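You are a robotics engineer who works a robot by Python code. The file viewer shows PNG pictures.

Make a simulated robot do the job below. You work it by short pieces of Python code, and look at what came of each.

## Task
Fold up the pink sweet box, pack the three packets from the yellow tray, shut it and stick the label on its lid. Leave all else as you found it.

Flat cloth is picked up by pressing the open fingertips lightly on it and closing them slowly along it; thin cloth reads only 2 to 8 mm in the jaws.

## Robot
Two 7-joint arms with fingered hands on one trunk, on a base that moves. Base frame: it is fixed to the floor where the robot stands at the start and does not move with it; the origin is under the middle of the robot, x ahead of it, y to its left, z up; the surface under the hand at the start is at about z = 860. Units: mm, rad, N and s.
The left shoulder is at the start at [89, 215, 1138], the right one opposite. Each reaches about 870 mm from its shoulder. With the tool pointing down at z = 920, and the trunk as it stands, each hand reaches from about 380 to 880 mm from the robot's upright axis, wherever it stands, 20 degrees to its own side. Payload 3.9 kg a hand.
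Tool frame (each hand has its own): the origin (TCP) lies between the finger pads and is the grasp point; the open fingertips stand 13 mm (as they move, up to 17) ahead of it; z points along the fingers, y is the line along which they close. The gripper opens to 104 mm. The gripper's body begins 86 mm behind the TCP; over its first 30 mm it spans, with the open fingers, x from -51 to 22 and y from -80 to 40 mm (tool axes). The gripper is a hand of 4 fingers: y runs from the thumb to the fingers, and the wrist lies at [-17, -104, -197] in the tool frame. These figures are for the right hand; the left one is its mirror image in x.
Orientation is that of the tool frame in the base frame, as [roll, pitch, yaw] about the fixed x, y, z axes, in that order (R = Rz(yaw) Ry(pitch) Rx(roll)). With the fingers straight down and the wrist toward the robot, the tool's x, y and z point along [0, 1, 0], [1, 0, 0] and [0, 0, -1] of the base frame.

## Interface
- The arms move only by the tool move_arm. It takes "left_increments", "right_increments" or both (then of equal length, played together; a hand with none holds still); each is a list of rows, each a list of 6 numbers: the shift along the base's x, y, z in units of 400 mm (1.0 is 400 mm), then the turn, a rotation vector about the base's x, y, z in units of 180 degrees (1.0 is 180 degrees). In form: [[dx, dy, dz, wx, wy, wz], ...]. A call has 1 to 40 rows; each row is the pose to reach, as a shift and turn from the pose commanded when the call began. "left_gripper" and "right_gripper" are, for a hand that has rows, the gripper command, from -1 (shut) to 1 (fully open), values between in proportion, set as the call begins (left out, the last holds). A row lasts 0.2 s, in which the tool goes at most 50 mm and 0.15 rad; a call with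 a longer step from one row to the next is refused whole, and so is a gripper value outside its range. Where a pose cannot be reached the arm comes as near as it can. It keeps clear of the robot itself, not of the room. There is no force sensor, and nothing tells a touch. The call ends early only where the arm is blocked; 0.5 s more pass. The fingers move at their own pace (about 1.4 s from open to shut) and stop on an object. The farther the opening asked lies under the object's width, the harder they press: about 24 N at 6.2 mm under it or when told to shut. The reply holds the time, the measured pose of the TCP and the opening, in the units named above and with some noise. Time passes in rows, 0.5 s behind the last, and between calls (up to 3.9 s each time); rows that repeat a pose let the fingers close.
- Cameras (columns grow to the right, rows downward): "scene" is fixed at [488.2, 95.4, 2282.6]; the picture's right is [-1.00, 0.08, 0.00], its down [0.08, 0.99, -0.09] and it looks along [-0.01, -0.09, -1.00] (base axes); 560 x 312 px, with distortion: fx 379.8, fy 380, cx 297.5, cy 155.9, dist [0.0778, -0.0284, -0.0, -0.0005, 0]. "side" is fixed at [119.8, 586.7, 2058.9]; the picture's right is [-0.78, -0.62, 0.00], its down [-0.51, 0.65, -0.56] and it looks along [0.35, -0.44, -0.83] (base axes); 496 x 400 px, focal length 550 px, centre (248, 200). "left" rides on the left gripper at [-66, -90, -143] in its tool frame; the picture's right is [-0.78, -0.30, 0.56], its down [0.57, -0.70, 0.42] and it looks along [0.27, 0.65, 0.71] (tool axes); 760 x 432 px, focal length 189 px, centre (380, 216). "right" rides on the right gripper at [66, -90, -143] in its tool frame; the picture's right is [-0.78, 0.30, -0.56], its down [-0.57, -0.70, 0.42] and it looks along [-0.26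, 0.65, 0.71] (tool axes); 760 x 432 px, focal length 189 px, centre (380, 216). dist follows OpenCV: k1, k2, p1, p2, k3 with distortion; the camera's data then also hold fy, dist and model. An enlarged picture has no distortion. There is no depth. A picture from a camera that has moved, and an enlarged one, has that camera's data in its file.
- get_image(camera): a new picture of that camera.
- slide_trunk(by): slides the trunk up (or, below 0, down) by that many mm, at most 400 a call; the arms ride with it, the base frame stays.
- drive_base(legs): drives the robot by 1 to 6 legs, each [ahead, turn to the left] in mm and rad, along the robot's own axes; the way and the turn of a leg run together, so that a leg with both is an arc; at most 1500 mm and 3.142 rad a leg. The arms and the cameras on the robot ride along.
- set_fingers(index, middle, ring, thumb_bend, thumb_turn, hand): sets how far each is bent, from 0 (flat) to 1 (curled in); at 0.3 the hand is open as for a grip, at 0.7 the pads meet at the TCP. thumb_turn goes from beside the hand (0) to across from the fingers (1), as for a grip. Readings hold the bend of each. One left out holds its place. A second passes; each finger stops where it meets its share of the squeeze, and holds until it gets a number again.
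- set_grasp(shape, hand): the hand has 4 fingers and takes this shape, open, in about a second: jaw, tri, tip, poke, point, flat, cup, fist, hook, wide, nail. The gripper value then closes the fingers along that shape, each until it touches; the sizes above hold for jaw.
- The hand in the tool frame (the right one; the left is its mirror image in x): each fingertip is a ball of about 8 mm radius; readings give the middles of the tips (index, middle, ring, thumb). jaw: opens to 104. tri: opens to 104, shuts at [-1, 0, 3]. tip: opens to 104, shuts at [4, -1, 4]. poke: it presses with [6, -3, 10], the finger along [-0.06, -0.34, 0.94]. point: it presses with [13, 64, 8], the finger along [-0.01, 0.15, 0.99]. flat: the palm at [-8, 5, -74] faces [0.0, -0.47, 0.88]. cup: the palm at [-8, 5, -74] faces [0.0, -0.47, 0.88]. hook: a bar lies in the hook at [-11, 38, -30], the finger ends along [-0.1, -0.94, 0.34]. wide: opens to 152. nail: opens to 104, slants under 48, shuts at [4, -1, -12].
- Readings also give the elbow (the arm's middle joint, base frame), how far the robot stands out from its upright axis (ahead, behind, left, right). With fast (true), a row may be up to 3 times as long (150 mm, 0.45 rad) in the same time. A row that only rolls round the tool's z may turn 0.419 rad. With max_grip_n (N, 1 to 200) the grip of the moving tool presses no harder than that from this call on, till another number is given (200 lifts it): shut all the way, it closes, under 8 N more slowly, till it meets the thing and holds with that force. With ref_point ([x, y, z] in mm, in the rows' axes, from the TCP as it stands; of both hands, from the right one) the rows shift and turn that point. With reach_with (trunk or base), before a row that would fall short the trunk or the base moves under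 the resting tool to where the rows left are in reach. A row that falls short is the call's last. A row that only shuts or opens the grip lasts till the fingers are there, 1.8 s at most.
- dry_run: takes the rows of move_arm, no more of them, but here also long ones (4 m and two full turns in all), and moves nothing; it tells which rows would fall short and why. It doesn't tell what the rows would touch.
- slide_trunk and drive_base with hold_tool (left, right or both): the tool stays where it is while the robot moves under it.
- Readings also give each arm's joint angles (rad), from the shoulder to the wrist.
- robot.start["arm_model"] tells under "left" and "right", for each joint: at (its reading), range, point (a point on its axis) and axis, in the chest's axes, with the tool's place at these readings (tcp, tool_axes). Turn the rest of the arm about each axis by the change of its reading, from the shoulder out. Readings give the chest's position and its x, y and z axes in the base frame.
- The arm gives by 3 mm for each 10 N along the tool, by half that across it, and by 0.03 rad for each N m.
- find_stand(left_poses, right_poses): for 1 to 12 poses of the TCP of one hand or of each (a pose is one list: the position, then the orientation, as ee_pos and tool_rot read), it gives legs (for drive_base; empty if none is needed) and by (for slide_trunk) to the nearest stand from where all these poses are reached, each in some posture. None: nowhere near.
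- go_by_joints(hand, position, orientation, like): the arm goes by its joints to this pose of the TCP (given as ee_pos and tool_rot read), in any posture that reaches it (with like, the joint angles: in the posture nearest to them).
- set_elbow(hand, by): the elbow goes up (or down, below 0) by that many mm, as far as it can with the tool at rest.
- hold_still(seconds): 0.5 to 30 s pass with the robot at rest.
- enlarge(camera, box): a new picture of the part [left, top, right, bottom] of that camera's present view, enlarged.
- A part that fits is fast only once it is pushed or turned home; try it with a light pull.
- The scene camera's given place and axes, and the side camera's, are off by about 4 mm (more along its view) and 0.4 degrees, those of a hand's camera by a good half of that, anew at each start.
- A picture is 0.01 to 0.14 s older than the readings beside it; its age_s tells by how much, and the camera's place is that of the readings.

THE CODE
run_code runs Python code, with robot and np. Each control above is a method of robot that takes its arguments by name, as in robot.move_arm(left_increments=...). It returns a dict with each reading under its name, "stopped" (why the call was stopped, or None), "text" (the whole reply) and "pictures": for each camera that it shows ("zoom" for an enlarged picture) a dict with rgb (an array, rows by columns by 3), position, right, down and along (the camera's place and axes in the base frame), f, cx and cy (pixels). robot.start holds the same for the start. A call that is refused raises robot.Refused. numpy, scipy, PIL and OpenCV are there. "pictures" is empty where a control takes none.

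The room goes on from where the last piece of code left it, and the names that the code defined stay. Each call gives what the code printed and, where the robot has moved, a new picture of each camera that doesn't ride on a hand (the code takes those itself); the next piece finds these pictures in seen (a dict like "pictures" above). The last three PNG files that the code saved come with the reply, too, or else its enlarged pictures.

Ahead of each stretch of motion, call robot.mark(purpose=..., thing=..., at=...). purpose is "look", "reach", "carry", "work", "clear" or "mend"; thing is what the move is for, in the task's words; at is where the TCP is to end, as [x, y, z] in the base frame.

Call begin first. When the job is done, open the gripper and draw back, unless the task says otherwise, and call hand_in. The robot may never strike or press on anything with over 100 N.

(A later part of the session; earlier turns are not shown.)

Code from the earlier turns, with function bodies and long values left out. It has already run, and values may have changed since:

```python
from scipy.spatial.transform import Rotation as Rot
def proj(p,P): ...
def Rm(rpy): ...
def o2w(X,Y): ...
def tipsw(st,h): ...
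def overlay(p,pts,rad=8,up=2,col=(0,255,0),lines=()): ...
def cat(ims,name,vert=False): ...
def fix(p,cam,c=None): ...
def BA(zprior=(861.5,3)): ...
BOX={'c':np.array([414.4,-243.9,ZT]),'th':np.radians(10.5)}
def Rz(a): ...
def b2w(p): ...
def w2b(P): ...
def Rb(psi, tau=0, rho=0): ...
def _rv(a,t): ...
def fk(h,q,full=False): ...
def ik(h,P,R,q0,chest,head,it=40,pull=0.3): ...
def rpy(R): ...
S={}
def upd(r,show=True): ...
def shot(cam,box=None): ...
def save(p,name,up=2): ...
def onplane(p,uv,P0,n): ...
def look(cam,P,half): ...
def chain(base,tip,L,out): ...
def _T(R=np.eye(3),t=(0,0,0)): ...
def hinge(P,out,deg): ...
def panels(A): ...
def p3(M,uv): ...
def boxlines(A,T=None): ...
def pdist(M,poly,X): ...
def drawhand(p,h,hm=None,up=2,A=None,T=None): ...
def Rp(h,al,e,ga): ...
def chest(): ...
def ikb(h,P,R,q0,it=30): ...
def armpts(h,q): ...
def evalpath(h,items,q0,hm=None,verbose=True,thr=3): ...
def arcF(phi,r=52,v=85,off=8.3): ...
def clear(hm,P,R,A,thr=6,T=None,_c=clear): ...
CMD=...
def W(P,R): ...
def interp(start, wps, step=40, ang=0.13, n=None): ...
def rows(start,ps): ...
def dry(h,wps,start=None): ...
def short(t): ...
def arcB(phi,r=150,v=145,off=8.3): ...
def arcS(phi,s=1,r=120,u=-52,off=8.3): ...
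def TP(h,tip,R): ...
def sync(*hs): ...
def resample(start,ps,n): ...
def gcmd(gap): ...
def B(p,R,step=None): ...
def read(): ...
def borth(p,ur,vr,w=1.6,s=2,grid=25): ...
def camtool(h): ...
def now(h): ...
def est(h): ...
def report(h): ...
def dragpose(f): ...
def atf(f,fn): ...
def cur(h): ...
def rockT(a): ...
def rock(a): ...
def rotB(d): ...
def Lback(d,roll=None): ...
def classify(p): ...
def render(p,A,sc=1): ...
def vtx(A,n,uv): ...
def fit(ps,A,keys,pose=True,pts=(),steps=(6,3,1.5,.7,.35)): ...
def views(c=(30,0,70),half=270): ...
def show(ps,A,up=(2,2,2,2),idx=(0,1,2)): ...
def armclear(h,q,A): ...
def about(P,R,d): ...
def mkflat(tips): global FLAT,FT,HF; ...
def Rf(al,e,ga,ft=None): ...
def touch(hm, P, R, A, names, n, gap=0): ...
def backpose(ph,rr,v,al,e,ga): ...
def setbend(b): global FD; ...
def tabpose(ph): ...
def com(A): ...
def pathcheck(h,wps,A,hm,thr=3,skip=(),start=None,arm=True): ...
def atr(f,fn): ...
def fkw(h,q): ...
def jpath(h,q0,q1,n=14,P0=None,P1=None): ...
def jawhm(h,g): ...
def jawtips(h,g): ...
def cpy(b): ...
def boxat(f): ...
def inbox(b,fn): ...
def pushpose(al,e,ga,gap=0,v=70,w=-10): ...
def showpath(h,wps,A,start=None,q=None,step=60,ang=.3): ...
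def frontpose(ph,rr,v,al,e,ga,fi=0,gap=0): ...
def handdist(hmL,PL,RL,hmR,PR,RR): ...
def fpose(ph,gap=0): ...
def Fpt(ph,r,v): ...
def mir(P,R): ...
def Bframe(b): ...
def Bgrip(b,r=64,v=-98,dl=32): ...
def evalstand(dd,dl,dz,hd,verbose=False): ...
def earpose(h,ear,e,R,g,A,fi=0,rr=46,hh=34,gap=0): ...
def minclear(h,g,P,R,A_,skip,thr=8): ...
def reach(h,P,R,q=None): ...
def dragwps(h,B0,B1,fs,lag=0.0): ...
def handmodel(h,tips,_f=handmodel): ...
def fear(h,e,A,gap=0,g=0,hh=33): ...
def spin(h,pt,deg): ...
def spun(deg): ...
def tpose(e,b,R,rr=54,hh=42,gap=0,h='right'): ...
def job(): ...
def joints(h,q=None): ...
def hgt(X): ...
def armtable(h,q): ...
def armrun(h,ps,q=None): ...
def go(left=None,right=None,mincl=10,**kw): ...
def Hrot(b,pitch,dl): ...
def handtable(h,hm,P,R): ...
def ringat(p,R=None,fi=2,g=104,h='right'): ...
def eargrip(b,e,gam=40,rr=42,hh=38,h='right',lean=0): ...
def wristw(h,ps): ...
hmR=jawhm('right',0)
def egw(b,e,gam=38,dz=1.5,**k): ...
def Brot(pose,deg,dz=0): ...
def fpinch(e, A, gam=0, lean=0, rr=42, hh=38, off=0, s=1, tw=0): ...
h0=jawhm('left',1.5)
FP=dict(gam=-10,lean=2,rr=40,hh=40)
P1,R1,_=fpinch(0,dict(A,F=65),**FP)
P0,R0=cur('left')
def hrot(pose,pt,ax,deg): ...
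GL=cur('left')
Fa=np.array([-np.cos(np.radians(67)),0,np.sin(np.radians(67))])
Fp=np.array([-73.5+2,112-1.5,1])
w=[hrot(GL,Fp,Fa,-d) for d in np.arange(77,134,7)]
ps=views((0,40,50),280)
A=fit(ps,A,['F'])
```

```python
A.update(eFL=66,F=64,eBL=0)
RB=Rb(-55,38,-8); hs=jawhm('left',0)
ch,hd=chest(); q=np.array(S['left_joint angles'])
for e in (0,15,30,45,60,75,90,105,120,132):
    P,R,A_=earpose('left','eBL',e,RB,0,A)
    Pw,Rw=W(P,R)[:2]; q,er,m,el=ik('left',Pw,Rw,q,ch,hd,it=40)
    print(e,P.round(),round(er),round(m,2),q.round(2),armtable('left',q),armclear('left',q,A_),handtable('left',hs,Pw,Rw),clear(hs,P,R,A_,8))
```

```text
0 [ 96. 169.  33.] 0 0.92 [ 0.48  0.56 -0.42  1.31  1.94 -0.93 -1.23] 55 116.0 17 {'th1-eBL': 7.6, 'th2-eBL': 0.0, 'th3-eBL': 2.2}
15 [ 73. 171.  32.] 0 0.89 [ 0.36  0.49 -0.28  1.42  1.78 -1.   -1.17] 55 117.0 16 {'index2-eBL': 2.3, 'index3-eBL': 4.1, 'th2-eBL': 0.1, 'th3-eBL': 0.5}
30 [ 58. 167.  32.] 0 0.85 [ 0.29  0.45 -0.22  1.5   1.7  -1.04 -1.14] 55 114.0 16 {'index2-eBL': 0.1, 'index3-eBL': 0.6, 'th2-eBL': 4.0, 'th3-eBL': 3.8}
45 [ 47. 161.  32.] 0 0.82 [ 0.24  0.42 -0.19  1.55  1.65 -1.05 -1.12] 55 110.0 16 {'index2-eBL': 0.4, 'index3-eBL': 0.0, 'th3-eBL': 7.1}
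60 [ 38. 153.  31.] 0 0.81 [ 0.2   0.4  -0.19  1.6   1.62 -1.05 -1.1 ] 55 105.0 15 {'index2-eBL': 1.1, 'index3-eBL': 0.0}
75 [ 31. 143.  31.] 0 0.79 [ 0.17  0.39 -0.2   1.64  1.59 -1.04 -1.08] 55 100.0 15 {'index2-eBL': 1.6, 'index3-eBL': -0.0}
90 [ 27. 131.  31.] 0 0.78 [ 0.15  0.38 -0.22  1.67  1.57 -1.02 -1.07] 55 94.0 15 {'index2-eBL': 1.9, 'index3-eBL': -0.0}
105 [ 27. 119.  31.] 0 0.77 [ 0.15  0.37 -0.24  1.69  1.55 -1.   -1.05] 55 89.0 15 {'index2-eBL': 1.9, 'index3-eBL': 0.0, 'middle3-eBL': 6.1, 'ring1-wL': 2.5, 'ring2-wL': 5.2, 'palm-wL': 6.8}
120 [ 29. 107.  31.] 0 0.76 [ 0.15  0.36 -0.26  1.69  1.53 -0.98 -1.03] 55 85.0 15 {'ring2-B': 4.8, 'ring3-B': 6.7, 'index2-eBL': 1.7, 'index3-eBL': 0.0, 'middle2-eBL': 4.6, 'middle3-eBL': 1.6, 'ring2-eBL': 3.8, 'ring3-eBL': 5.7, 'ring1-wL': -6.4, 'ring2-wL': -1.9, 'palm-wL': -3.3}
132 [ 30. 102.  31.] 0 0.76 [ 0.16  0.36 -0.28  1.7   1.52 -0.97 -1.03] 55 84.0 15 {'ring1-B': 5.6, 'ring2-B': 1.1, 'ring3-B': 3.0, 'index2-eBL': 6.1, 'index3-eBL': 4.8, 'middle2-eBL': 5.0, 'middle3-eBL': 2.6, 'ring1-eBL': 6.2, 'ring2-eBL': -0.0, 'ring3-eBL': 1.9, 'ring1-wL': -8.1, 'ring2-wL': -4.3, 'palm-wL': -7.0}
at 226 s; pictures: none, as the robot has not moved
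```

```python
res=[]
q0=np.array([0.15,0.38,-0.22,1.67,1.57,-1.02,-1.07])
for psi in (-55,-45,-35,-25):
  for tau in (30,38,46,52):
    for rho in (-8,5,18):
      R=Rb(psi,tau,rho); o=[]
      for e in (115,130):
        P,R,A_=earpose('left','eBL',e,R,0,A,0,48,34)
        c=clear(hs,P,R,A_,25); o.append(min([v for k,v in c.items() if 'eBL' not in k]+[25]))
      tch=min(c,key=lambda k:c[k] if 'eBL' in k else 99); 
      Pw,Rw=W(P,R)[:2]; q,er,m,el=ik('left',Pw,Rw,q0,ch,hd,it=25)
      res.append((min(o),psi,tau,rho,tch,min(c,key=lambda k:c[k] if 'eBL' not in k else 99),round(m,2),armtable('left',q),P.round()))
for r in sorted(res,key=lambda r:-r[0])[:20]: print(r)
```

```text
(2.9, -55, 38, 5, 'ring2-eBL', 'ring1-wL', np.float64(0.73), 562, array([ 29., 101.,  33.]))
(1.2, -55, 30, 5, 'ring2-eBL', 'ring1-wL', np.float64(0.66), 94, array([ 27., 104.,  34.]))
(1.0, -55, 46, 5, 'middle3-eBL', 'th1-eFL', np.float64(0.69), 529, array([ 31., 100.,  32.]))
(0.8, -55, 52, -8, 'middle3-eBL', 'th1-eFL', np.float64(0.63), 499, array([30., 99., 29.]))
(-0.5, -45, 30, 5, 'index2-eBL', 'th1-eFL', np.float64(0.58), 587, array([ 28., 100.,  34.]))
(-1.5, -55, 52, 5, 'middle3-eBL', 'th1-eFL', np.float64(0.64), 505, array([ 31., 100.,  31.]))
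(-1.5, -45, 38, -8, 'index3-eBL', 'ring1-wL', np.float64(0.69), 557, array([29., 99., 31.]))
(-1.9, -55, 46, -8, 'middle3-eBL', 'ring1-wL', np.float64(0.69), 523, array([30., 99., 30.]))
(-2.1, -55, 30, 18, 'ring2-eBL', 'th1-eFL', np.float64(0.58), 569, array([ 27., 103.,  36.]))
(-2.3, -35, 30, -8, 'index2-eBL', 'th1-eFL', np.float64(0.58), 591, array([27., 99., 32.]))
(-3.6, -55, 38, 18, 'ring2-eBL', 'th1-eFL', np.float64(0.66), 546, array([ 30., 101.,  34.]))
(-3.7, -25, 30, 18, 'index2-eBL', 'th1-eFL', np.float64(0.49), 569, array([ 23., 101.,  36.]))
(-3.9, -55, 46, 18, 'middle3-eBL', 'th1-eFL', np.float64(0.69), 521, array([ 31., 100.,  33.]))
(-4.4, -55, 52, 18, 'middle3-eBL', 'th1-eFL', np.float64(0.64), 502, array([ 31., 100.,  32.]))
(-5.7, -45, 30, -8, 'index2-eBL', 'ring1-wL', np.float64(0.66), 588, array([ 28., 100.,  32.]))
(-5.8, -45, 46, -8, 'index3-eBL', 'th1-eFL', np.float64(0.67), 524, array([29., 98., 30.]))
(-6.4, -25, 30, 5, 'index2-eBL', 'th1-eFL', np.float64(0.53), 578, array([ 24., 100.,  34.]))
(-6.6, -55, 38, -8, 'ring2-eBL', 'ring1-wL', np.float64(0.76), 55, array([ 29., 101.,  31.]))
(-7.1, -45, 38, 5, 'index3-eBL', 'th1-eFL', np.float64(0.62), 563, array([29., 99., 33.]))
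(-9.1, -35, 30, 5, 'index2-eBL', 'th1-eFL', np.float64(0.54), 586, array([ 26., 100.,  34.]))
at 226 s; pictures: none, as the robot has not moved
```

```python
res=[]
for psi in (-60,-68,-76,-85):
  for tau in (34,42,50):
    for rho in (2,10,20):
      R=Rb(psi,tau,rho); o=[]
      for e in (115,130):
        P,R,A_=earpose('left','eBL',e,R,0,A,1,48,34)
        c=clear(hs,P,R,A_,25); o.append(min([v for k,v in c.items() if 'eBL' not in k]+[25]))
      tch=min(c,key=lambda k:c[k] if 'eBL' in k else 99); 
      Pw,Rw=W(P,R)[:2]; q,er,m,el=ik('left',Pw,Rw,q0,ch,hd,it=25)
      res.append((min(o),psi,tau,rho,tch,min(c,key=lambda k:c[k] if 'eBL' not in k else 99),round(m,2),armtable('left',q),P.round()))
for r in sorted(res,key=lambda r:-r[0])[:20]: print(r)
```

```text
(10.5, -85, 34, 10, 'ring2-eBL', 'th1-eFL', np.float64(0.68), 72, array([ 12., 104.,  31.]))
(8.7, -85, 42, 10, 'ring3-eBL', 'palm-wL', np.float64(0.6), 42, array([ 14., 102.,  30.]))
(8.5, -85, 50, 10, 'ring3-eBL', 'th1-eFL', np.float64(0.5), 11, array([ 14., 101.,  28.]))
(6.8, -85, 34, 20, 'ring2-eBL', 'th1-eFL', np.float64(0.72), 69, array([ 15., 102.,  29.]))
(6.7, -85, 42, 20, 'ring3-eBL', 'th1-eFL', np.float64(0.62), 40, array([ 15., 101.,  28.]))
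(5.8, -85, 50, 20, 'ring3-eBL', 'cam-IL', np.float64(0.51), 10, array([ 16., 101.,  27.]))
(5.5, -76, 34, 2, 'ring2-eBL', 'palm-wL', np.float64(0.77), 74, array([ 11., 101.,  32.]))
(5.3, -76, 42, 2, 'ring2-eBL', 'th1-eFL', np.float64(0.72), 43, array([13., 99., 31.]))
(4.1, -76, 34, 10, 'ring2-eBL', 'th1-eFL', np.float64(0.82), 73, array([ 13., 100.,  31.]))
(3.0, -76, 42, 10, 'ring2-eBL', 'th1-eFL', np.float64(0.74), 42, array([15., 98., 30.]))
(2.7, -76, 50, 2, 'ring3-eBL', 'th1-eFL', np.float64(0.64), 11, array([14., 97., 30.]))
(2.4, -68, 34, 2, 'ring2-eBL', 'th1-eFL', np.float64(0.81), 74, array([12., 97., 32.]))
(0.8, -76, 50, 10, 'ring3-eBL', 'th1-eFL', np.float64(0.65), 11, array([15., 97., 29.]))
(-0.1, -85, 50, 2, 'ring3-eBL', 'palm-wL', np.float64(0.49), 11, array([ 14., 101.,  30.]))
(-0.2, -76, 34, 20, 'ring2-eBL', 'th1-eFL', np.float64(0.81), 69, array([15., 99., 29.]))
(-0.4, -76, 42, 20, 'ring3-eBL', 'th1-eFL', np.float64(0.75), 40, array([16., 98., 28.]))
(-0.5, -68, 42, 2, 'ring2-eBL', 'th1-eFL', np.float64(0.75), 43, array([14., 95., 31.]))
(-0.5, -85, 34, 2, 'ring2-eBL', 'palm-wL', np.float64(0.64), 73, array([ 11., 105.,  32.]))
(-0.9, -85, 42, 2, 'ring2-eBL', 'palm-wL', np.float64(0.57), 42, array([ 12., 103.,  31.]))
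(-1.1, -76, 50, 20, 'ring3-eBL', 'th1-eFL', np.float64(0.66), 10, array([17., 97., 27.]))
at 226 s; pictures: none, as the robot has not moved
```

```python
def bear(e,A,gap=0,h='left'):
    s=1 if h=='left' else -1; t=np.clip(e/100,0,1); R=Rb(s*(-58-24*t),38-3*t,s*(-6+16*t)); ear='eBL' if s>0 else 'eBR'
    a=earpose(h,ear,e,R,0,A,0,46,34,gap); b=earpose(h,ear,e,R,0,A,1,48,34,gap); f=np.clip((e-30)/70,0,1)
    return a[0]*(1-f)+b[0]*f,R,a[2]
q=q0.copy()
for e in (0,15,30,45,60,75,90,105,118,128):
    P,R,A_=bear(e,A)
    Pw,Rw=W(P,R)[:2]; q,er,m,el=ik('left',Pw,Rw,q,ch,hd,it=40)
    print(e,P.round(),round(er),round(m,2),q.round(2),armtable('left',q),handtable('left',hs,Pw,Rw),clear(hs,P,R,A_,8))
back=[hrot(GL,Fp,Fa,-d) for d in np.arange(125,73,-7.5)]
Pb,Rb_=back[-1]; up1=(Pb+Fa*42+[0,2,0],Rb_)
Ps,Rs,_=bear(0,A,8)
w1=[B(*p) for p in back]+[B(*up1,25)]
w2=[B((20,200,95),Rb(-62,25,0)),B((85,212,50),Rs),B(Ps+[2,14,0],Rs),B(Ps,Rs)]
pathcheck('left',[B(*up1)],A,jawhm('left',16),thr=6,start=B(*back[-1]))
pathcheck('left',w2,A,jawhm('left',6),thr=10,start=B(*up1))
showpath('left',w1+w2,A,step=100,ang=.5)
```

```text
0 [ 95. 169.  33.] 0 0.76 [ 0.43  0.35 -0.15  1.28  1.66 -1.15 -1.24] 57 17 {'th2-eBL': 0.0, 'th3-eBL': 2.2}
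15 [ 74. 170.  33.] 0 0.78 [ 0.39  0.38 -0.16  1.34  1.67 -1.2  -1.28] 59 17 {'index1-eBL': 8.0, 'index2-eBL': 0.1, 'index3-eBL': 2.5, 'th2-eBL': 2.0, 'th3-eBL': 2.6}
30 [ 61. 168.  33.] 0 0.77 [ 0.38  0.4  -0.17  1.37  1.69 -1.24 -1.33] 62 17 {'index2-eBL': 0.0, 'index3-eBL': 1.9}
45 [ 49. 164.  33.] 0 0.74 [ 0.37  0.42 -0.19  1.4   1.71 -1.27 -1.38] 64 17 {'index2-eBL': 0.0, 'index3-eBL': 1.8}
60 [ 37. 157.  33.] 0 0.72 [ 0.36  0.44 -0.22  1.43  1.73 -1.29 -1.42] 66 17 {'index2-eBL': -0.0, 'index3-eBL': 1.4}
75 [ 24. 146.  32.] 0 0.71 [ 0.34  0.46 -0.25  1.47  1.75 -1.3  -1.46] 67 16 {'index2-eBL': 0.0, 'index3-eBL': 0.8, 'ring1-wL': 5.4}
90 [ 15. 130.  31.] 0 0.71 [ 0.34  0.47 -0.29  1.5   1.76 -1.3  -1.5 ] 68 15 {'index2-eBL': 0.2, 'index3-eBL': 0.0, 'middle2-eBL': 4.8, 'middle3-eBL': 3.2, 'ring2-eBL': 5.6, 'ring3-eBL': 7.5, 'palm-wL': 7.4}
105 [ 12. 118.  31.] 0 0.71 [ 0.35  0.47 -0.33  1.52  1.77 -1.3  -1.53] 69 15 {'index2-eBL': 6.2, 'index3-eBL': 5.0, 'middle2-eBL': 5.1, 'middle3-eBL': 2.8, 'ring2-eBL': 0.0, 'ring3-eBL': 1.9}
118 [ 12. 110.  31.] 0 0.73 [ 0.35  0.46 -0.34  1.53  1.76 -1.28 -1.52] 69 15 {'middle3-eBL': 6.5, 'ring2-eBL': -0.0, 'ring3-eBL': 1.9}
128 [ 12. 104.  31.] 0 0.74 [ 0.35  0.46 -0.35  1.53  1.75 -1.27 -1.52] 69 15 {'ring2-eBL': 0.0, 'ring3-eBL': 1.9}
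left clear: {'th2-eFL': (4.3, 0.0), 'th3-eFL': (-2.9, 0.0)} | every row is in reach
left clear: {'index3-eFL': (7.2, 0.06), 'th3-eFL': (6.4, 0.0), 'index3-eBL': (8.8, 0.71), 'th1-eBL': (9.9, 1.0), 'th2-eBL': (7.9, 1.0)} | left hand would fall short: row 6 (row 6: the arm is stretched; short by 16.0 mm and 0.0 rad; the last pose is in reach with the trunk moved by -150.0 mm; with reach_with
[-55.  89.  52.] 0 0.52 [ 1.15  0.91 -1.4   2.    1.64 -1.04 -1.24] 77.0
[-53.  94.  53.] 0 0.49 [ 1.09  0.95 -1.35  2.02  1.62 -0.99 -1.17] 85.0
[-51.  99.  53.] 0 0.47 [ 1.03  1.   -1.31  2.05  1.59 -0.93 -1.09] 90.0
[-50. 104.  54.] 0 0.44 [ 0.98  1.04 -1.28  2.07  1.56 -0.86 -1.  ] 98.0
[-50. 109.  54.] 0 0.41 [ 0.92  1.08 -1.25  2.1   1.51 -0.79 -0.9 ] 109.0
[-50. 115.  54.] 0 0.38 [ 0.85  1.12 -1.22  2.14  1.45 -0.71 -0.79] 122.0
[-50. 120.  54.] 0 0.35 [ 0.79  1.16 -1.2   2.17  1.37 -0.63 -0.66] 135.0
[-59. 121.  73.] 0 0.28 [ 0.78  1.21 -1.16  2.23  1.38 -0.66 -0.64] 150.0
[-67. 122.  92.] 0 0.23 [ 0.77  1.25 -1.11  2.29  1.4  -0.68 -0.62] 165.0
[-23. 161.  94.] 0 0.45 [ 0.71  1.24 -0.97  2.06  1.85 -0.63 -0.91] 168.0
[ 20. 200.  95.] 0 0.72 [ 0.55  1.1  -0.71  1.79  2.07 -0.76 -1.08] 185.0
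[ 85. 212.  50.] 0 0.79 [ 0.51  0.67 -0.42  1.27  2.07 -1.02 -1.32] 160.0
[106. 183.  33.] 0 0.92 [ 0.54  0.51 -0.36  1.18  1.93 -1.05 -1.32] 128.0
[104. 169.  33.] 0 0.87 [ 0.5   0.47 -0.32  1.23  1.84 -1.05 -1.28] 119.0
at 226 s; pictures: scene, side
```

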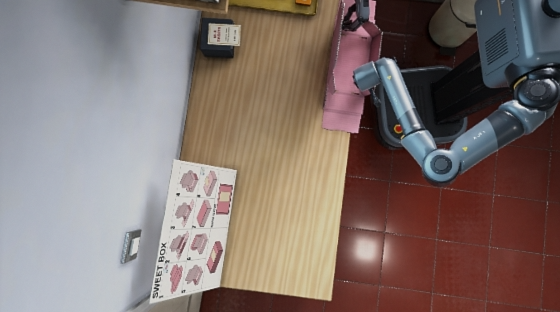

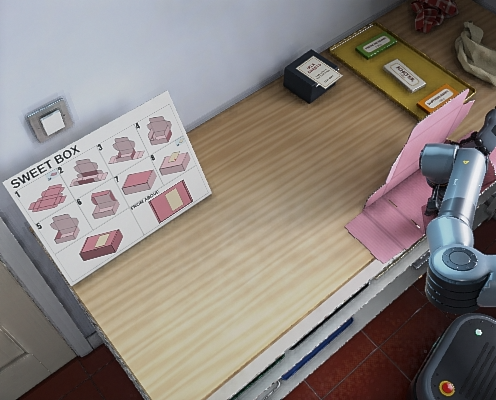

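```python
back=[hrot(GL,Fp,Fa,-d) for d in np.arange(125.5,65,-7.4)]
Pb,Rb_=back[-1]; up1=(Pb+Fa*42+[0,2,0],Rb_)
w1=[B(*p) for p in back]+[B(*up1,22)]
print(short(dry('left',w1+w2)))
robot.mark(purpose='clear',thing='left front ear of the pink sweet box',at=b2w(up1[0]).tolist())
go(left=w1,lg=16,ang=0.135)
ps=views((0,40,50),280)
A=fit(ps,dict(A,eFL=66,F=64),['F','eFL'])
show(ps,A,up=(2,2,2,2),idx=(0,2,3))
```

```text
every row is in reach
left arm over table 199 margin 0.17
t 229.2 rows 12
left tcp [-71.5 131.   91.3] err [-1.6 -0.   0.2] [ 0.1 -0.1 -0. ] gap 17.1 tips [[-73.0, 113.6, 87.7], [-54.8, 120.0, 92.7], [-37.6, 128.1, 99.2], [-76.7, 147.1, 85.7]] q [ 0.81  1.38 -1.28  2.36  1.14 -0.43 -0.25]
{'B': 91.3, 'lid': 0.0, 'wL': 17, 'wR': 0, 'tuck': 0, 'SL': 0, 'SR': 0, 'F': 70.3, 'eFL': 77.3, 'eFR': 58.2, 'eBR': 55, 'eBL': 0} shift [0. 0. 0.] dth -0.17 edge u -33.6
at 229 s; pictures: scene, side, a.png, b.png, c.png
```

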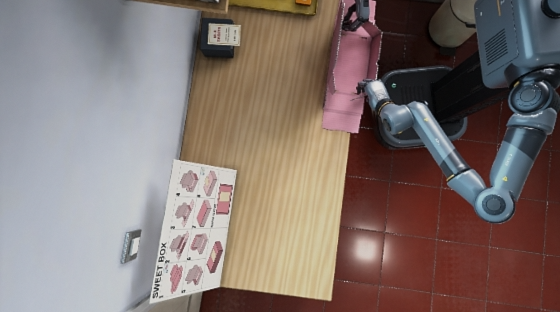

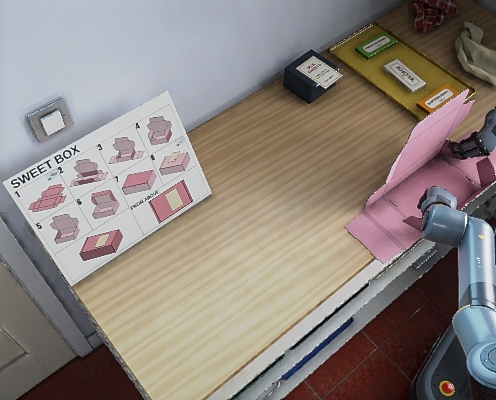

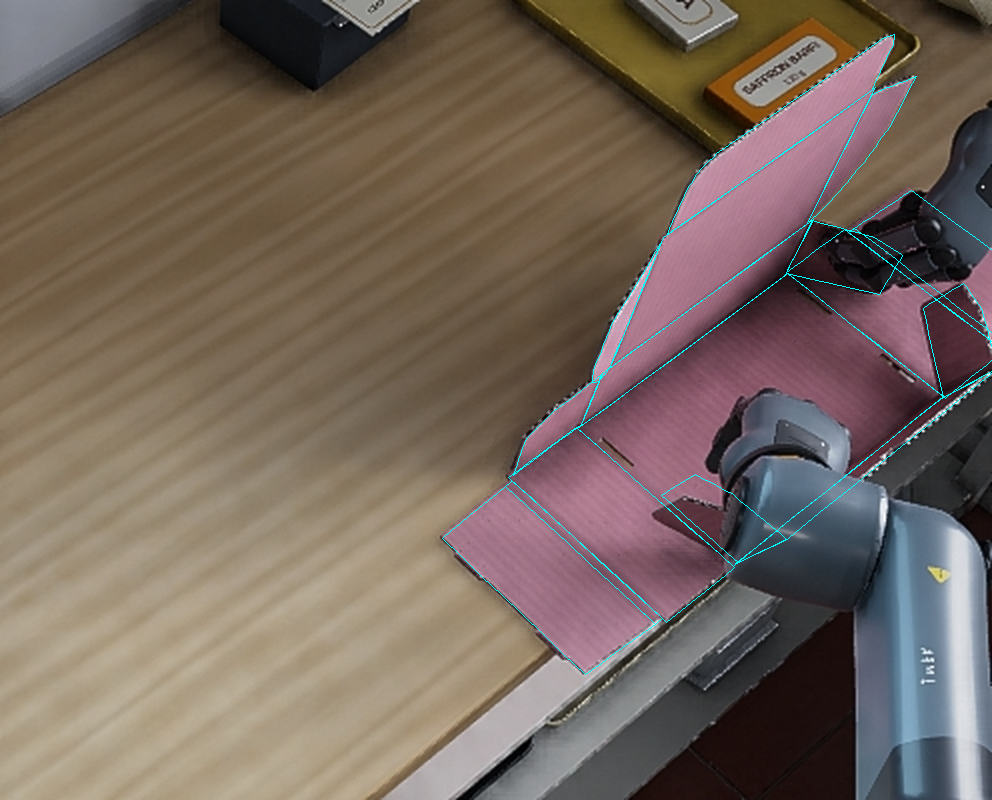

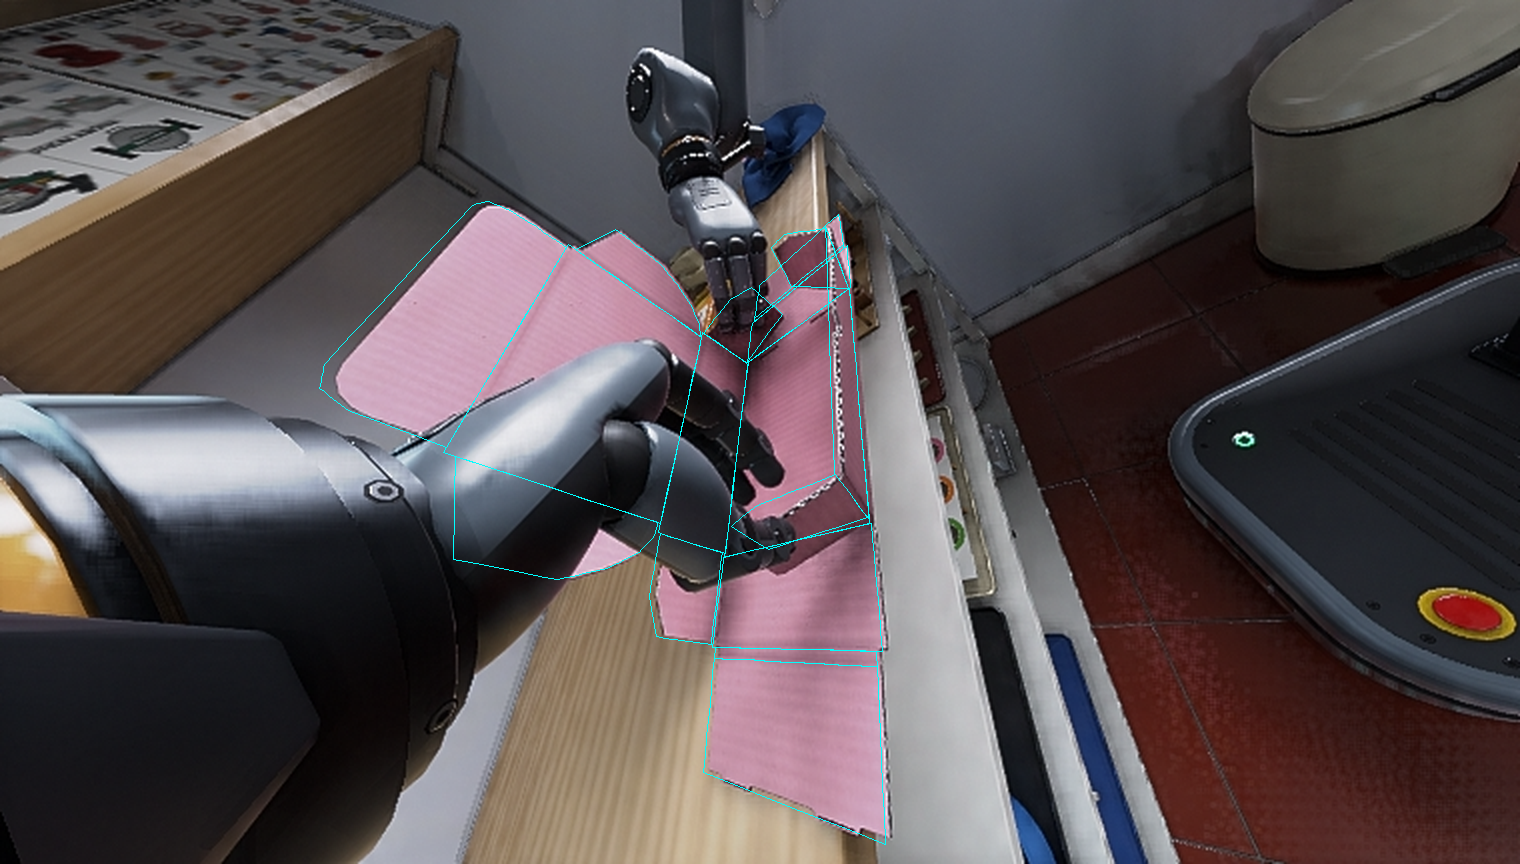

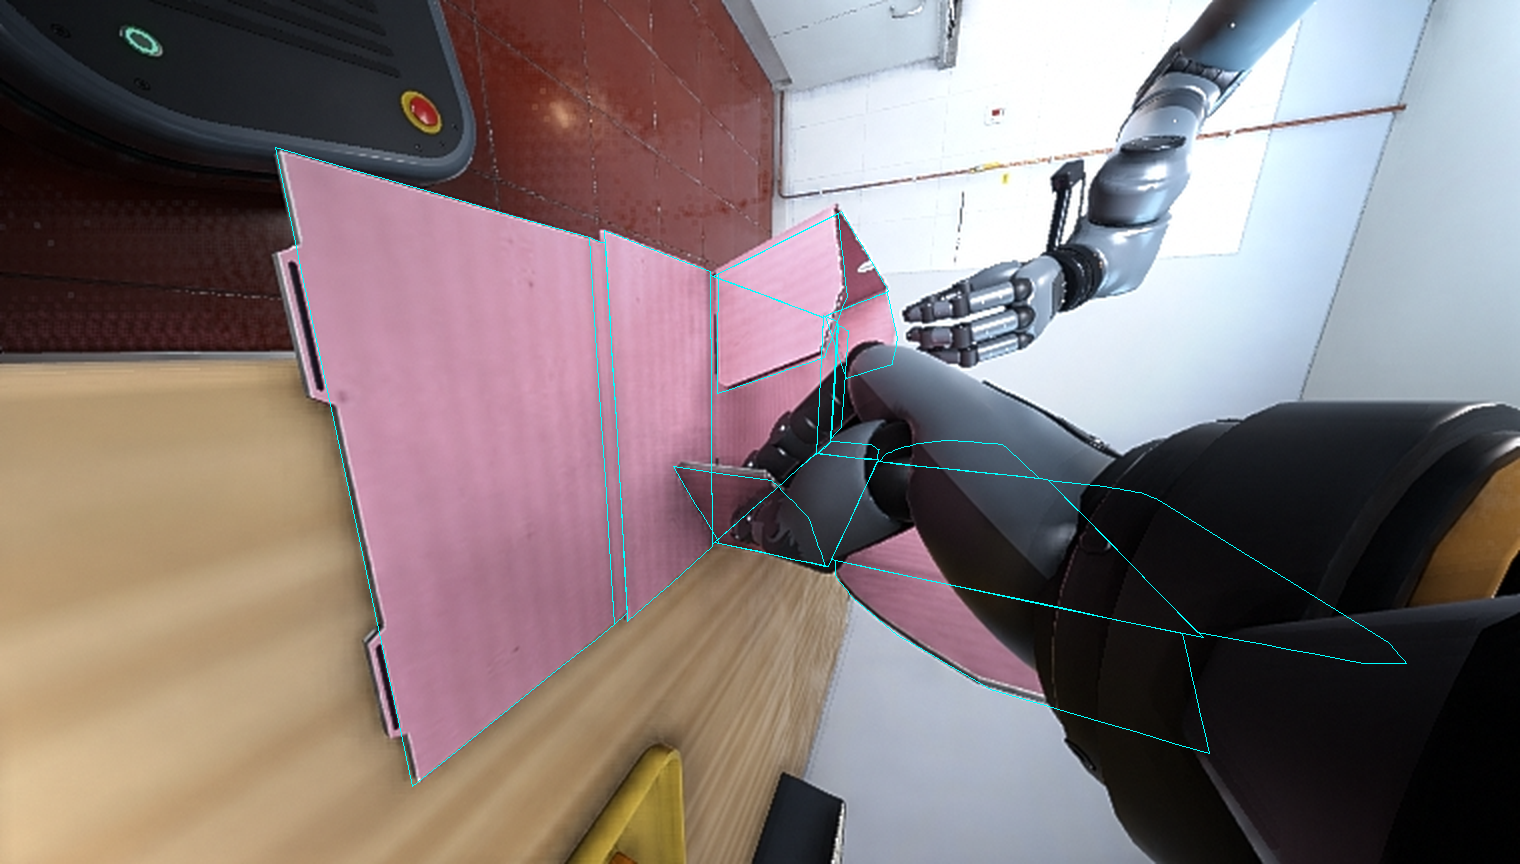

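```python
def angfrom(p,uv,n,c,key,A,up=2,rng=(-30,185)):
    es=np.arange(*rng,0.5); d=[np.linalg.norm(proj(p,vtx(dict(A,**{key:e}),n,c))[0]*up-uv) for e in es]; i=np.argmin(d); return float(es[i]),round(float(d[i]),1)
A.update(F=69)
print(angfrom(ps[0],(654,515),'eFL',(-76.5,182),'eFL',A),angfrom(ps[2],(783,574),'eFL',(-76.5,182),'eFL',A))
A.update(eFL=61)
Ps,Rs,_=bear(0,A,8)
w2=[B((20,200,95),Rb(-62,25,0)),B((85,212,50),Rs),B(Ps+[2,14,0],Rs),B(Ps,Rs)]
robot.mark(purpose='reach',thing='left back ear of the pink sweet box',at=b2w(Ps).tolist())
go(left=w2,lg=0)
robot.mark(purpose='work',thing='left back ear of the pink sweet box',at=b2w(bear(128,A)[0]).tolist())
go(left=[B(*bear(e,A)[:2]) for e in (0,10,20,31,42,53,64,75)])
ps=views((20,60,50),280)
A=fit(ps,dict(A,eBL=75),['B'])
show(ps,A,up=(2,2,2,2),idx=(0,2,3))
```

```text
(63.0, 2.6) (61.0, 8.2)
left arm over table 56 margin 0.3
t 231.2 rows 8
left tcp [100.9 171.5  31.6] err [-3.1  2.5 -1.6] [-0.2 -0.2 -0.1] gap 0.0 tips [[97.5, 163.1, 31.6], [111.4, 174.8, 29.5], [127.2, 185.4, 30.8], [100.2, 173.9, 29.2]] q [ 0.68  0.73 -0.76  1.19  2.38 -0.85 -1.47]
left arm over table 56 margin 0.66
t 233.2 rows 8
left tcp [ 23.4 147.2  31.4] err [-1.   1.2 -0.7] [-0.1 -0.1 -0.1] gap 0.0 tips [[17.8, 140.3, 29.7], [34.6, 147.2, 31.4], [52.3, 152.1, 36.7], [23.9, 149.9, 29.3]] q [ 0.58  0.83 -0.76  1.44  2.33 -0.98 -1.66]
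{'B': 91.7, 'lid': 0.0, 'wL': 17, 'wR': 0, 'tuck': 0, 'SL': 0, 'SR': 0, 'F': 69, 'eFL': 61, 'eFR': 58.2, 'eBR': 55, 'eBL': 75} shift [-25.  -14.6   0. ] dth 12.84 edge u -8.2
at 233 s; pictures: scene, side, a.png, b.png, c.png
```

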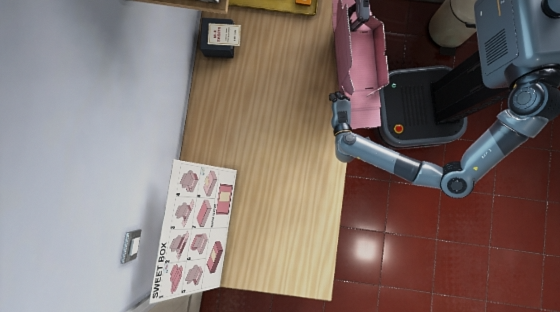

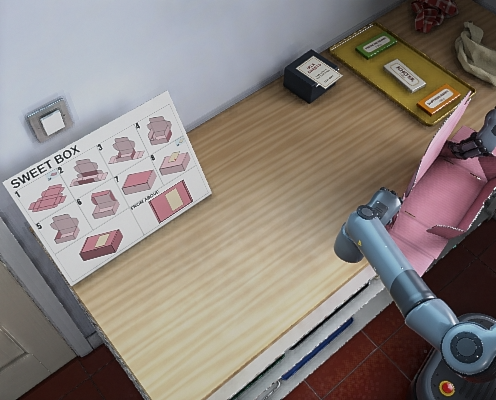

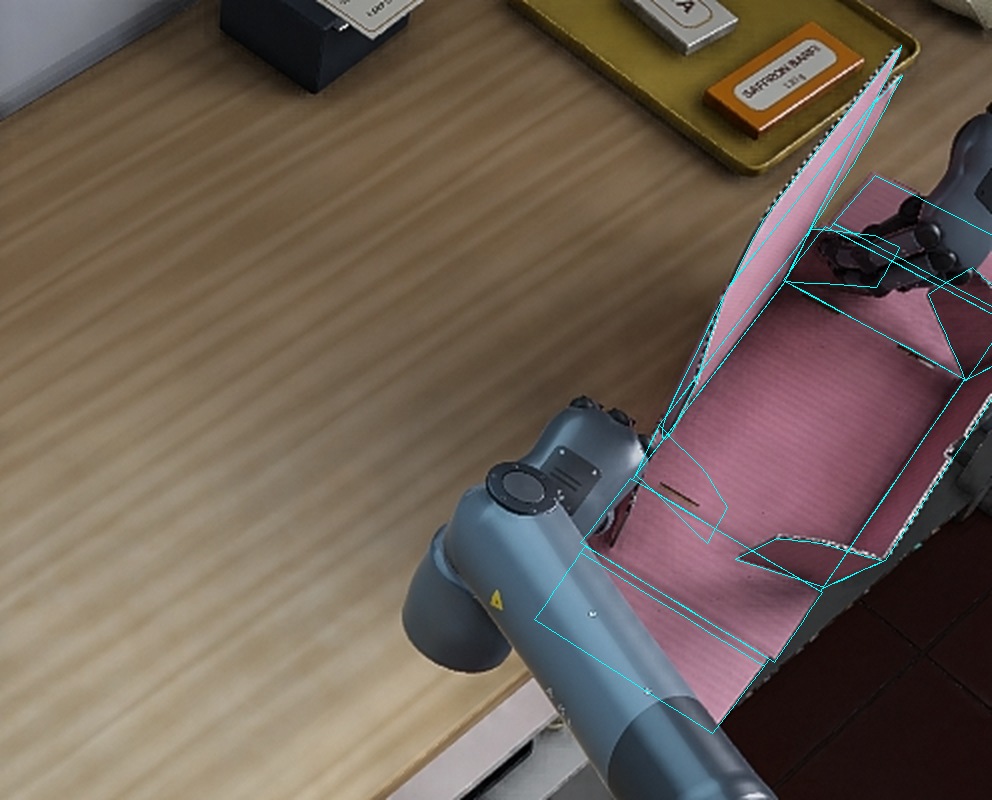

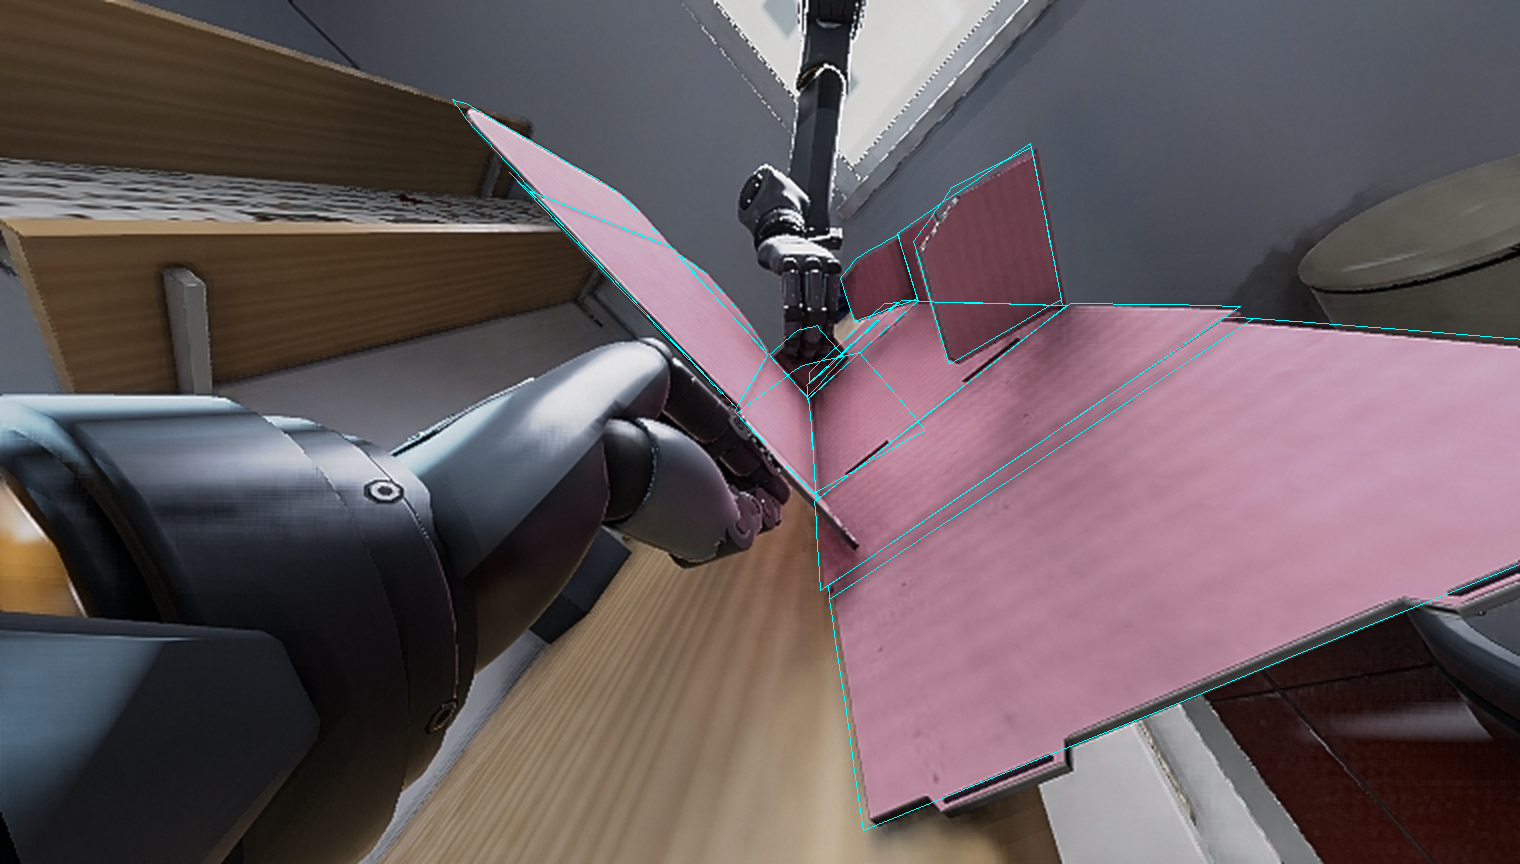

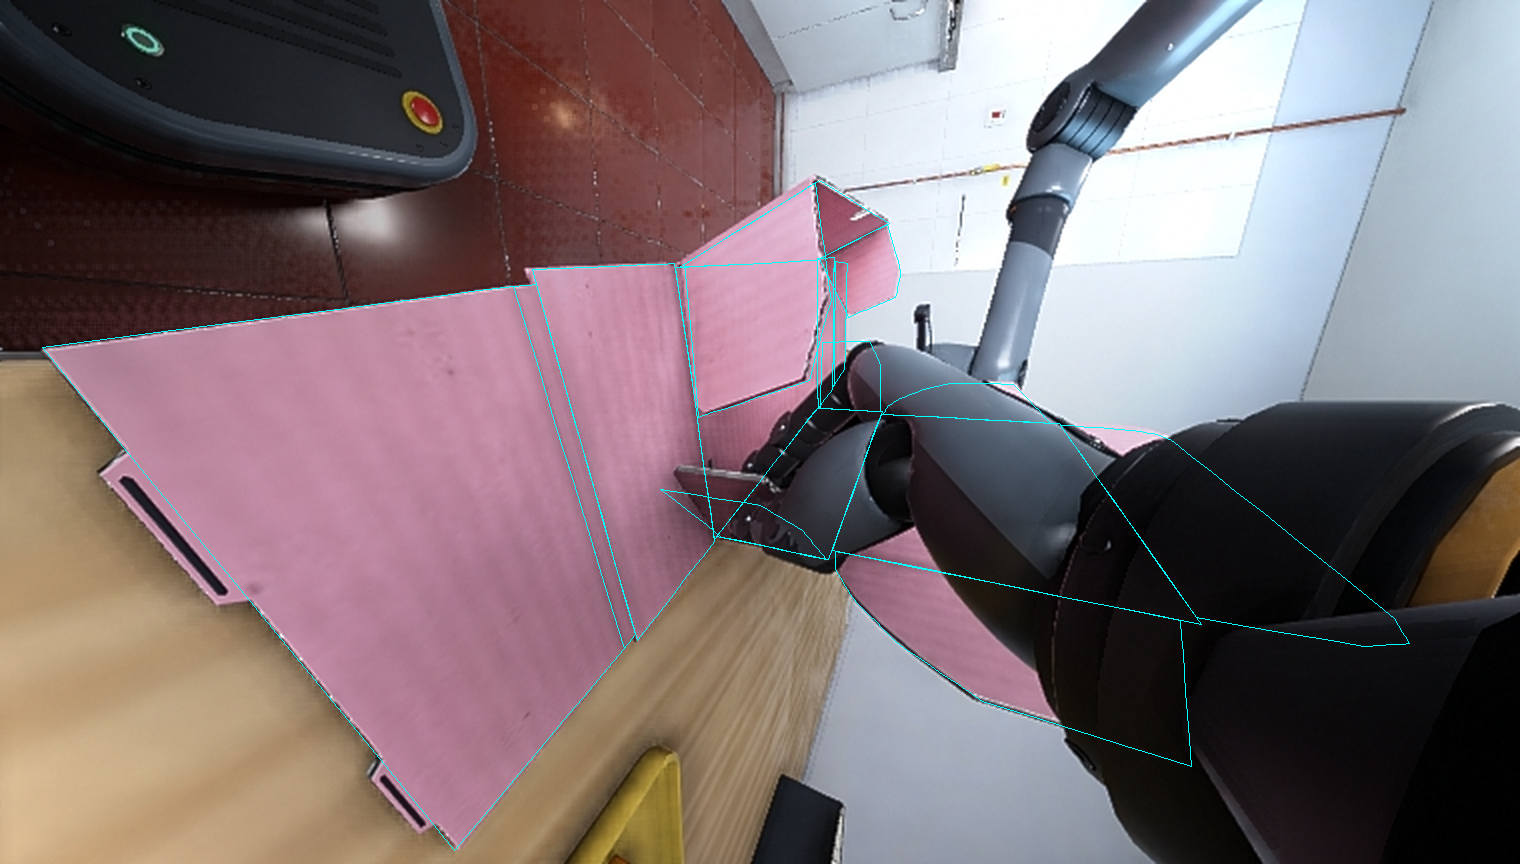

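```python
print(angfrom(ps[2],(857,547),'eBL',(76.5,182),'eBL',A),angfrom(ps[0],(612,546),'eBL',(76.5,182),'eBL',A), angfrom(ps[3],(675,466),'eBR',(76.5,-182),'eBR',A))
A.update(eBL=15,eBR=67,F=66)
def bpinch(e,A,gam=45,lean=0,rr=40,hh=38,s=1):
    # thumb inside, fingers outside of a back ear
    ear='eBL' if s>0 else 'eBR'; A_=dict(A); A_[ear]=e; M,_=panels(A_)[ear]
    n=M[:3,2]; up=M[:3,0]; d=M[:3,1]*s
    g=np.radians(gam); z=-up*np.cos(g)-d*np.sin(g); y=-n
    R=np.stack([np.cross(y,z),y,z],1); R=_rv(R[:,0],np.radians(lean))@R
    return p3(M,(73.5+hh,s*(112+rr)))[0],R,A_
ch,hd=chest(); print(np.degrees(BOX['th']),np.round(S['left_joint angles'],2)); report('right')
for gam in (35,45,55):
  for lean in (6,0,-8):
    q=np.array(S['left_joint angles']); 
    for P,R in interp(CMD['left'],[B(*bpinch(10,A,gam,lean)[:2])],40,0.2): q,er,m,el=ik('left',P,R,q,ch,hd,it=20)
    ms=[];j6=[];dq=0;ers=[];cl={};hd_=999;at=999
    for e in range(10,131,10):
        P,R,A_=bpinch(e,A,gam,lean)
        Pw,Rw=W(P,R)[:2]; q2,er,m,el=ik('left',Pw,Rw,q,ch,hd,it=25)
        dq=max(dq,abs(q2-q).max()); q=q2; ms.append(m); j6.append(q[5]); ers.append(er); at=min(at,armtable('left',q))
        for k,v in clear(h0,P,R,A_,8).items():
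            if 'eBL' not in k and v<cl.get(k,(99,))[0]: cl[k]=(v,e)
        hd_=min(hd_,handdist(h0,Pw,Rw,hmR,*CMD['right'])[0])
    print(gam,lean,'m',round(min(ms),2),'err',round(max(ers)),'j6',np.round([min(j6),max(j6)],2),'dq',round(dq,2),'hd',hd_,'at',at,cl,q.round(2))
```

```text
(16.5, 2.4) (15.0, 6.6) (65.5, 2.4)
-0.1999999999999839 [ 0.58  0.83 -0.76  1.44  2.33 -0.98 -1.66]
right tcp [  33.3 -128.7   36. ] err [-1.6  0.7  1.7] [-0.  -0.3 -0.3] gap 0.0 tips [[30.1, -126.2, 27.5], [40.7, -119.7, 41.4], [51.5, -114.3, 55.6], [38.3, -136.5, 34.5]] q [ 0.38  1.4  -1.05  1.83 -0.7   0.47  0.53]
35 6 m 0.0 err 30 j6 [-2.01 -0.95] dq 0.26 hd 30 at 112 {'palm-eFL': (-7.2, 90), 'ring1-eFL': (-7.3, 90), 'ring2-eFL': (0.8, 90), 'cam-lid': (-13.9, 130), 'cam-tuck': (-14.0, 130), 'brk-lid': (-0.0, 130), 'brk-tuck': (-0.4, 130)} [ 0.3  -0.4  -0.6   1.16 -0.84 -2.01  3.  ]
35 0 m 0.0 err 62 j6 [-2.01 -0.92] dq 0.27 hd 17 at 98 {'palm-eFL': (-4.2, 90), 'ring1-eFL': (-8.2, 90), 'ring2-eFL': (0.9, 90), 'cam-lid': (-15.7, 130), 'brk-lid': (-8.7, 130), 'cam-tuck': (-14.2, 130), 'brk-tuck': (-2.4, 130)} [ 0.33 -0.4  -0.56  1.09 -0.86 -2.01  3.  ]
35 -8 m 0.0 err 104 j6 [-2.01 -0.8 ] dq 0.31 hd 2 at 78 {'palm-eFL': (-2.7, 80), 'ring1-eFL': (-3.8, 80), 'ring2-eFL': (3.5, 90), 'cam-lid': (-18.8, 120), 'cam-tuck': (-8.5, 120), 'brk-lid': (-8.7, 120), 'brk-tuck': (7.5, 120), 'ring-lid': (-3.0, 130), 'wrist-lid': (-10.0, 130), 'wrist-tuck': (4.9, 130), 'ring-wR': (0.1, 130), 'wrist-wR': (-6.9, 130)} [ 0.38 -0.4  -0.5   0.99 -0.87 -2.01  3.  ]
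45 6 m 0.0 err 43 j6 [-2.01 -0.77] dq 0.31 hd 4 at 117 {'ring3-SL': (5.9, 80), 'palm-eFL': (-17.7, 90), 'ring3-table': (7.7, 110), 'ring1-eFL': (-10.1, 90), 'ring3-base': (5.8, 100), 'middle1-eFL': (2.0, 100), 'ring2-eFL': (-3.3, 90)} [ 0.25 -0.4  -0.64  1.17 -1.   -2.01  3.  ]
45 0 m 0.0 err 66 j6 [-2.01 -0.74] dq 0.33 hd -13 at 105 {'ring3-SL': (6.5, 90), 'palm-eFL': (-15.9, 90), 'ring1-eFL': (-11.7, 90), 'ring2-eFL': (-3.1, 90), 'ring3-base': (6.5, 100), 'middle1-eFL': (0.5, 90), 'cam-lid': (-7.0, 130), 'brk-lid': (6.8, 130), 'cam-tuck': (-4.5, 130)} [ 0.26 -0.4  -0.6   1.12 -1.02 -2.01  3.  ]
45 -8 m 0.0 err 105 j6 [-2.01 -0.63] dq 0.39 hd -23 at 72 {'th1-eFL': (7.4, 50), 'ring3-SL': (7.3, 90), 'palm-eFL': (-17.1, 80), 'middle1-eFL': (4.9, 80), 'ring1-eFL': (-6.1, 90), 'ring2-eFL': (0.5, 90), 'ring3-base': (7.3, 100), 'cam-lid': (-16.3, 130), 'cam-tuck': (-1.4, 130), 'brk-lid': (-8.7, 130), 'wrist-lid': (7.1, 130), 'wrist-wR': (7.1, 130)} [ 0.28 -0.4  -0.54  1.06 -1.05 -2.01  3.  ]
55 6 m 0.0 err 72 j6 [-1.95 -0.57] dq 0.42 hd -12 at 163 {'ring3-SL': (2.7, 90), 'ring3-table': (4.5, 90), 'th1-eFL': (-1.9, 60), 'ring-F': (1.7, 80), 'palm-eFL': (-17.5, 90), 'ring-eFL': (2.6, 70), 'ring2-SL': (7.3, 100), 'palm-F': (0.4, 80), 'ring1-eFL': (-10.6, 90), 'ring2-eFL': (-5.9, 90), 'ring3-base': (2.7, 100), 'middle1-eFL': (-5.3, 100), 'ring2-base': (7.3, 110)} [ 0.17 -0.4  -0.65  1.18 -1.18 -1.95  3.  ]
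55 0 m 0.0 err 88 j6 [-2.01 -0.5 ] dq 0.47 hd -35 at 123 {'ring3-SL': (3.2, 90), 'ring3-table': (5.0, 90), 'th1-eFL': (-1.6, 60), 'palm-eFL': (-15.6, 80), 'ring-eFL': (-0.5, 70), 'palm-F': (0.0, 80), 'ring-F': (-1.7, 80), 'middle1-eFL': (-11.8, 90), 'ring1-eFL': (-11.8, 90), 'ring2-eFL': (-5.3, 90), 'ring3-base': (3.2, 100)} [ 0.22 -0.4  -0.62  1.13 -1.17 -2.01  3.  ]
55 -8 m 0.0 err 119 j6 [-2.01 -0.4 ] dq 0.62 hd -53 at 84 {'ring3-SL': (3.9, 90), 'ring3-table': (5.7, 100), 'th1-eFL': (-5.3, 50), 'palm-eFL': (-16.7, 80), 'ring-eFL': (-6.1, 60), 'ring-F': (-7.3, 70), 'palm-F': (-1.5, 70), 'middle1-eFL': (-4.3, 80), 'ring1-eFL': (-11.1, 90), 'ring2-eFL': (-2.2, 80), 'ring3-base': (3.9, 100), 'cam-lid': (-8.9, 130), 'brk-lid': (4.6, 130)} [ 0.22 -0.4  -0.57  1.09 -1.21 -2.01  3.  ]
at 233 s; pictures: none, as the robot has not moved
```

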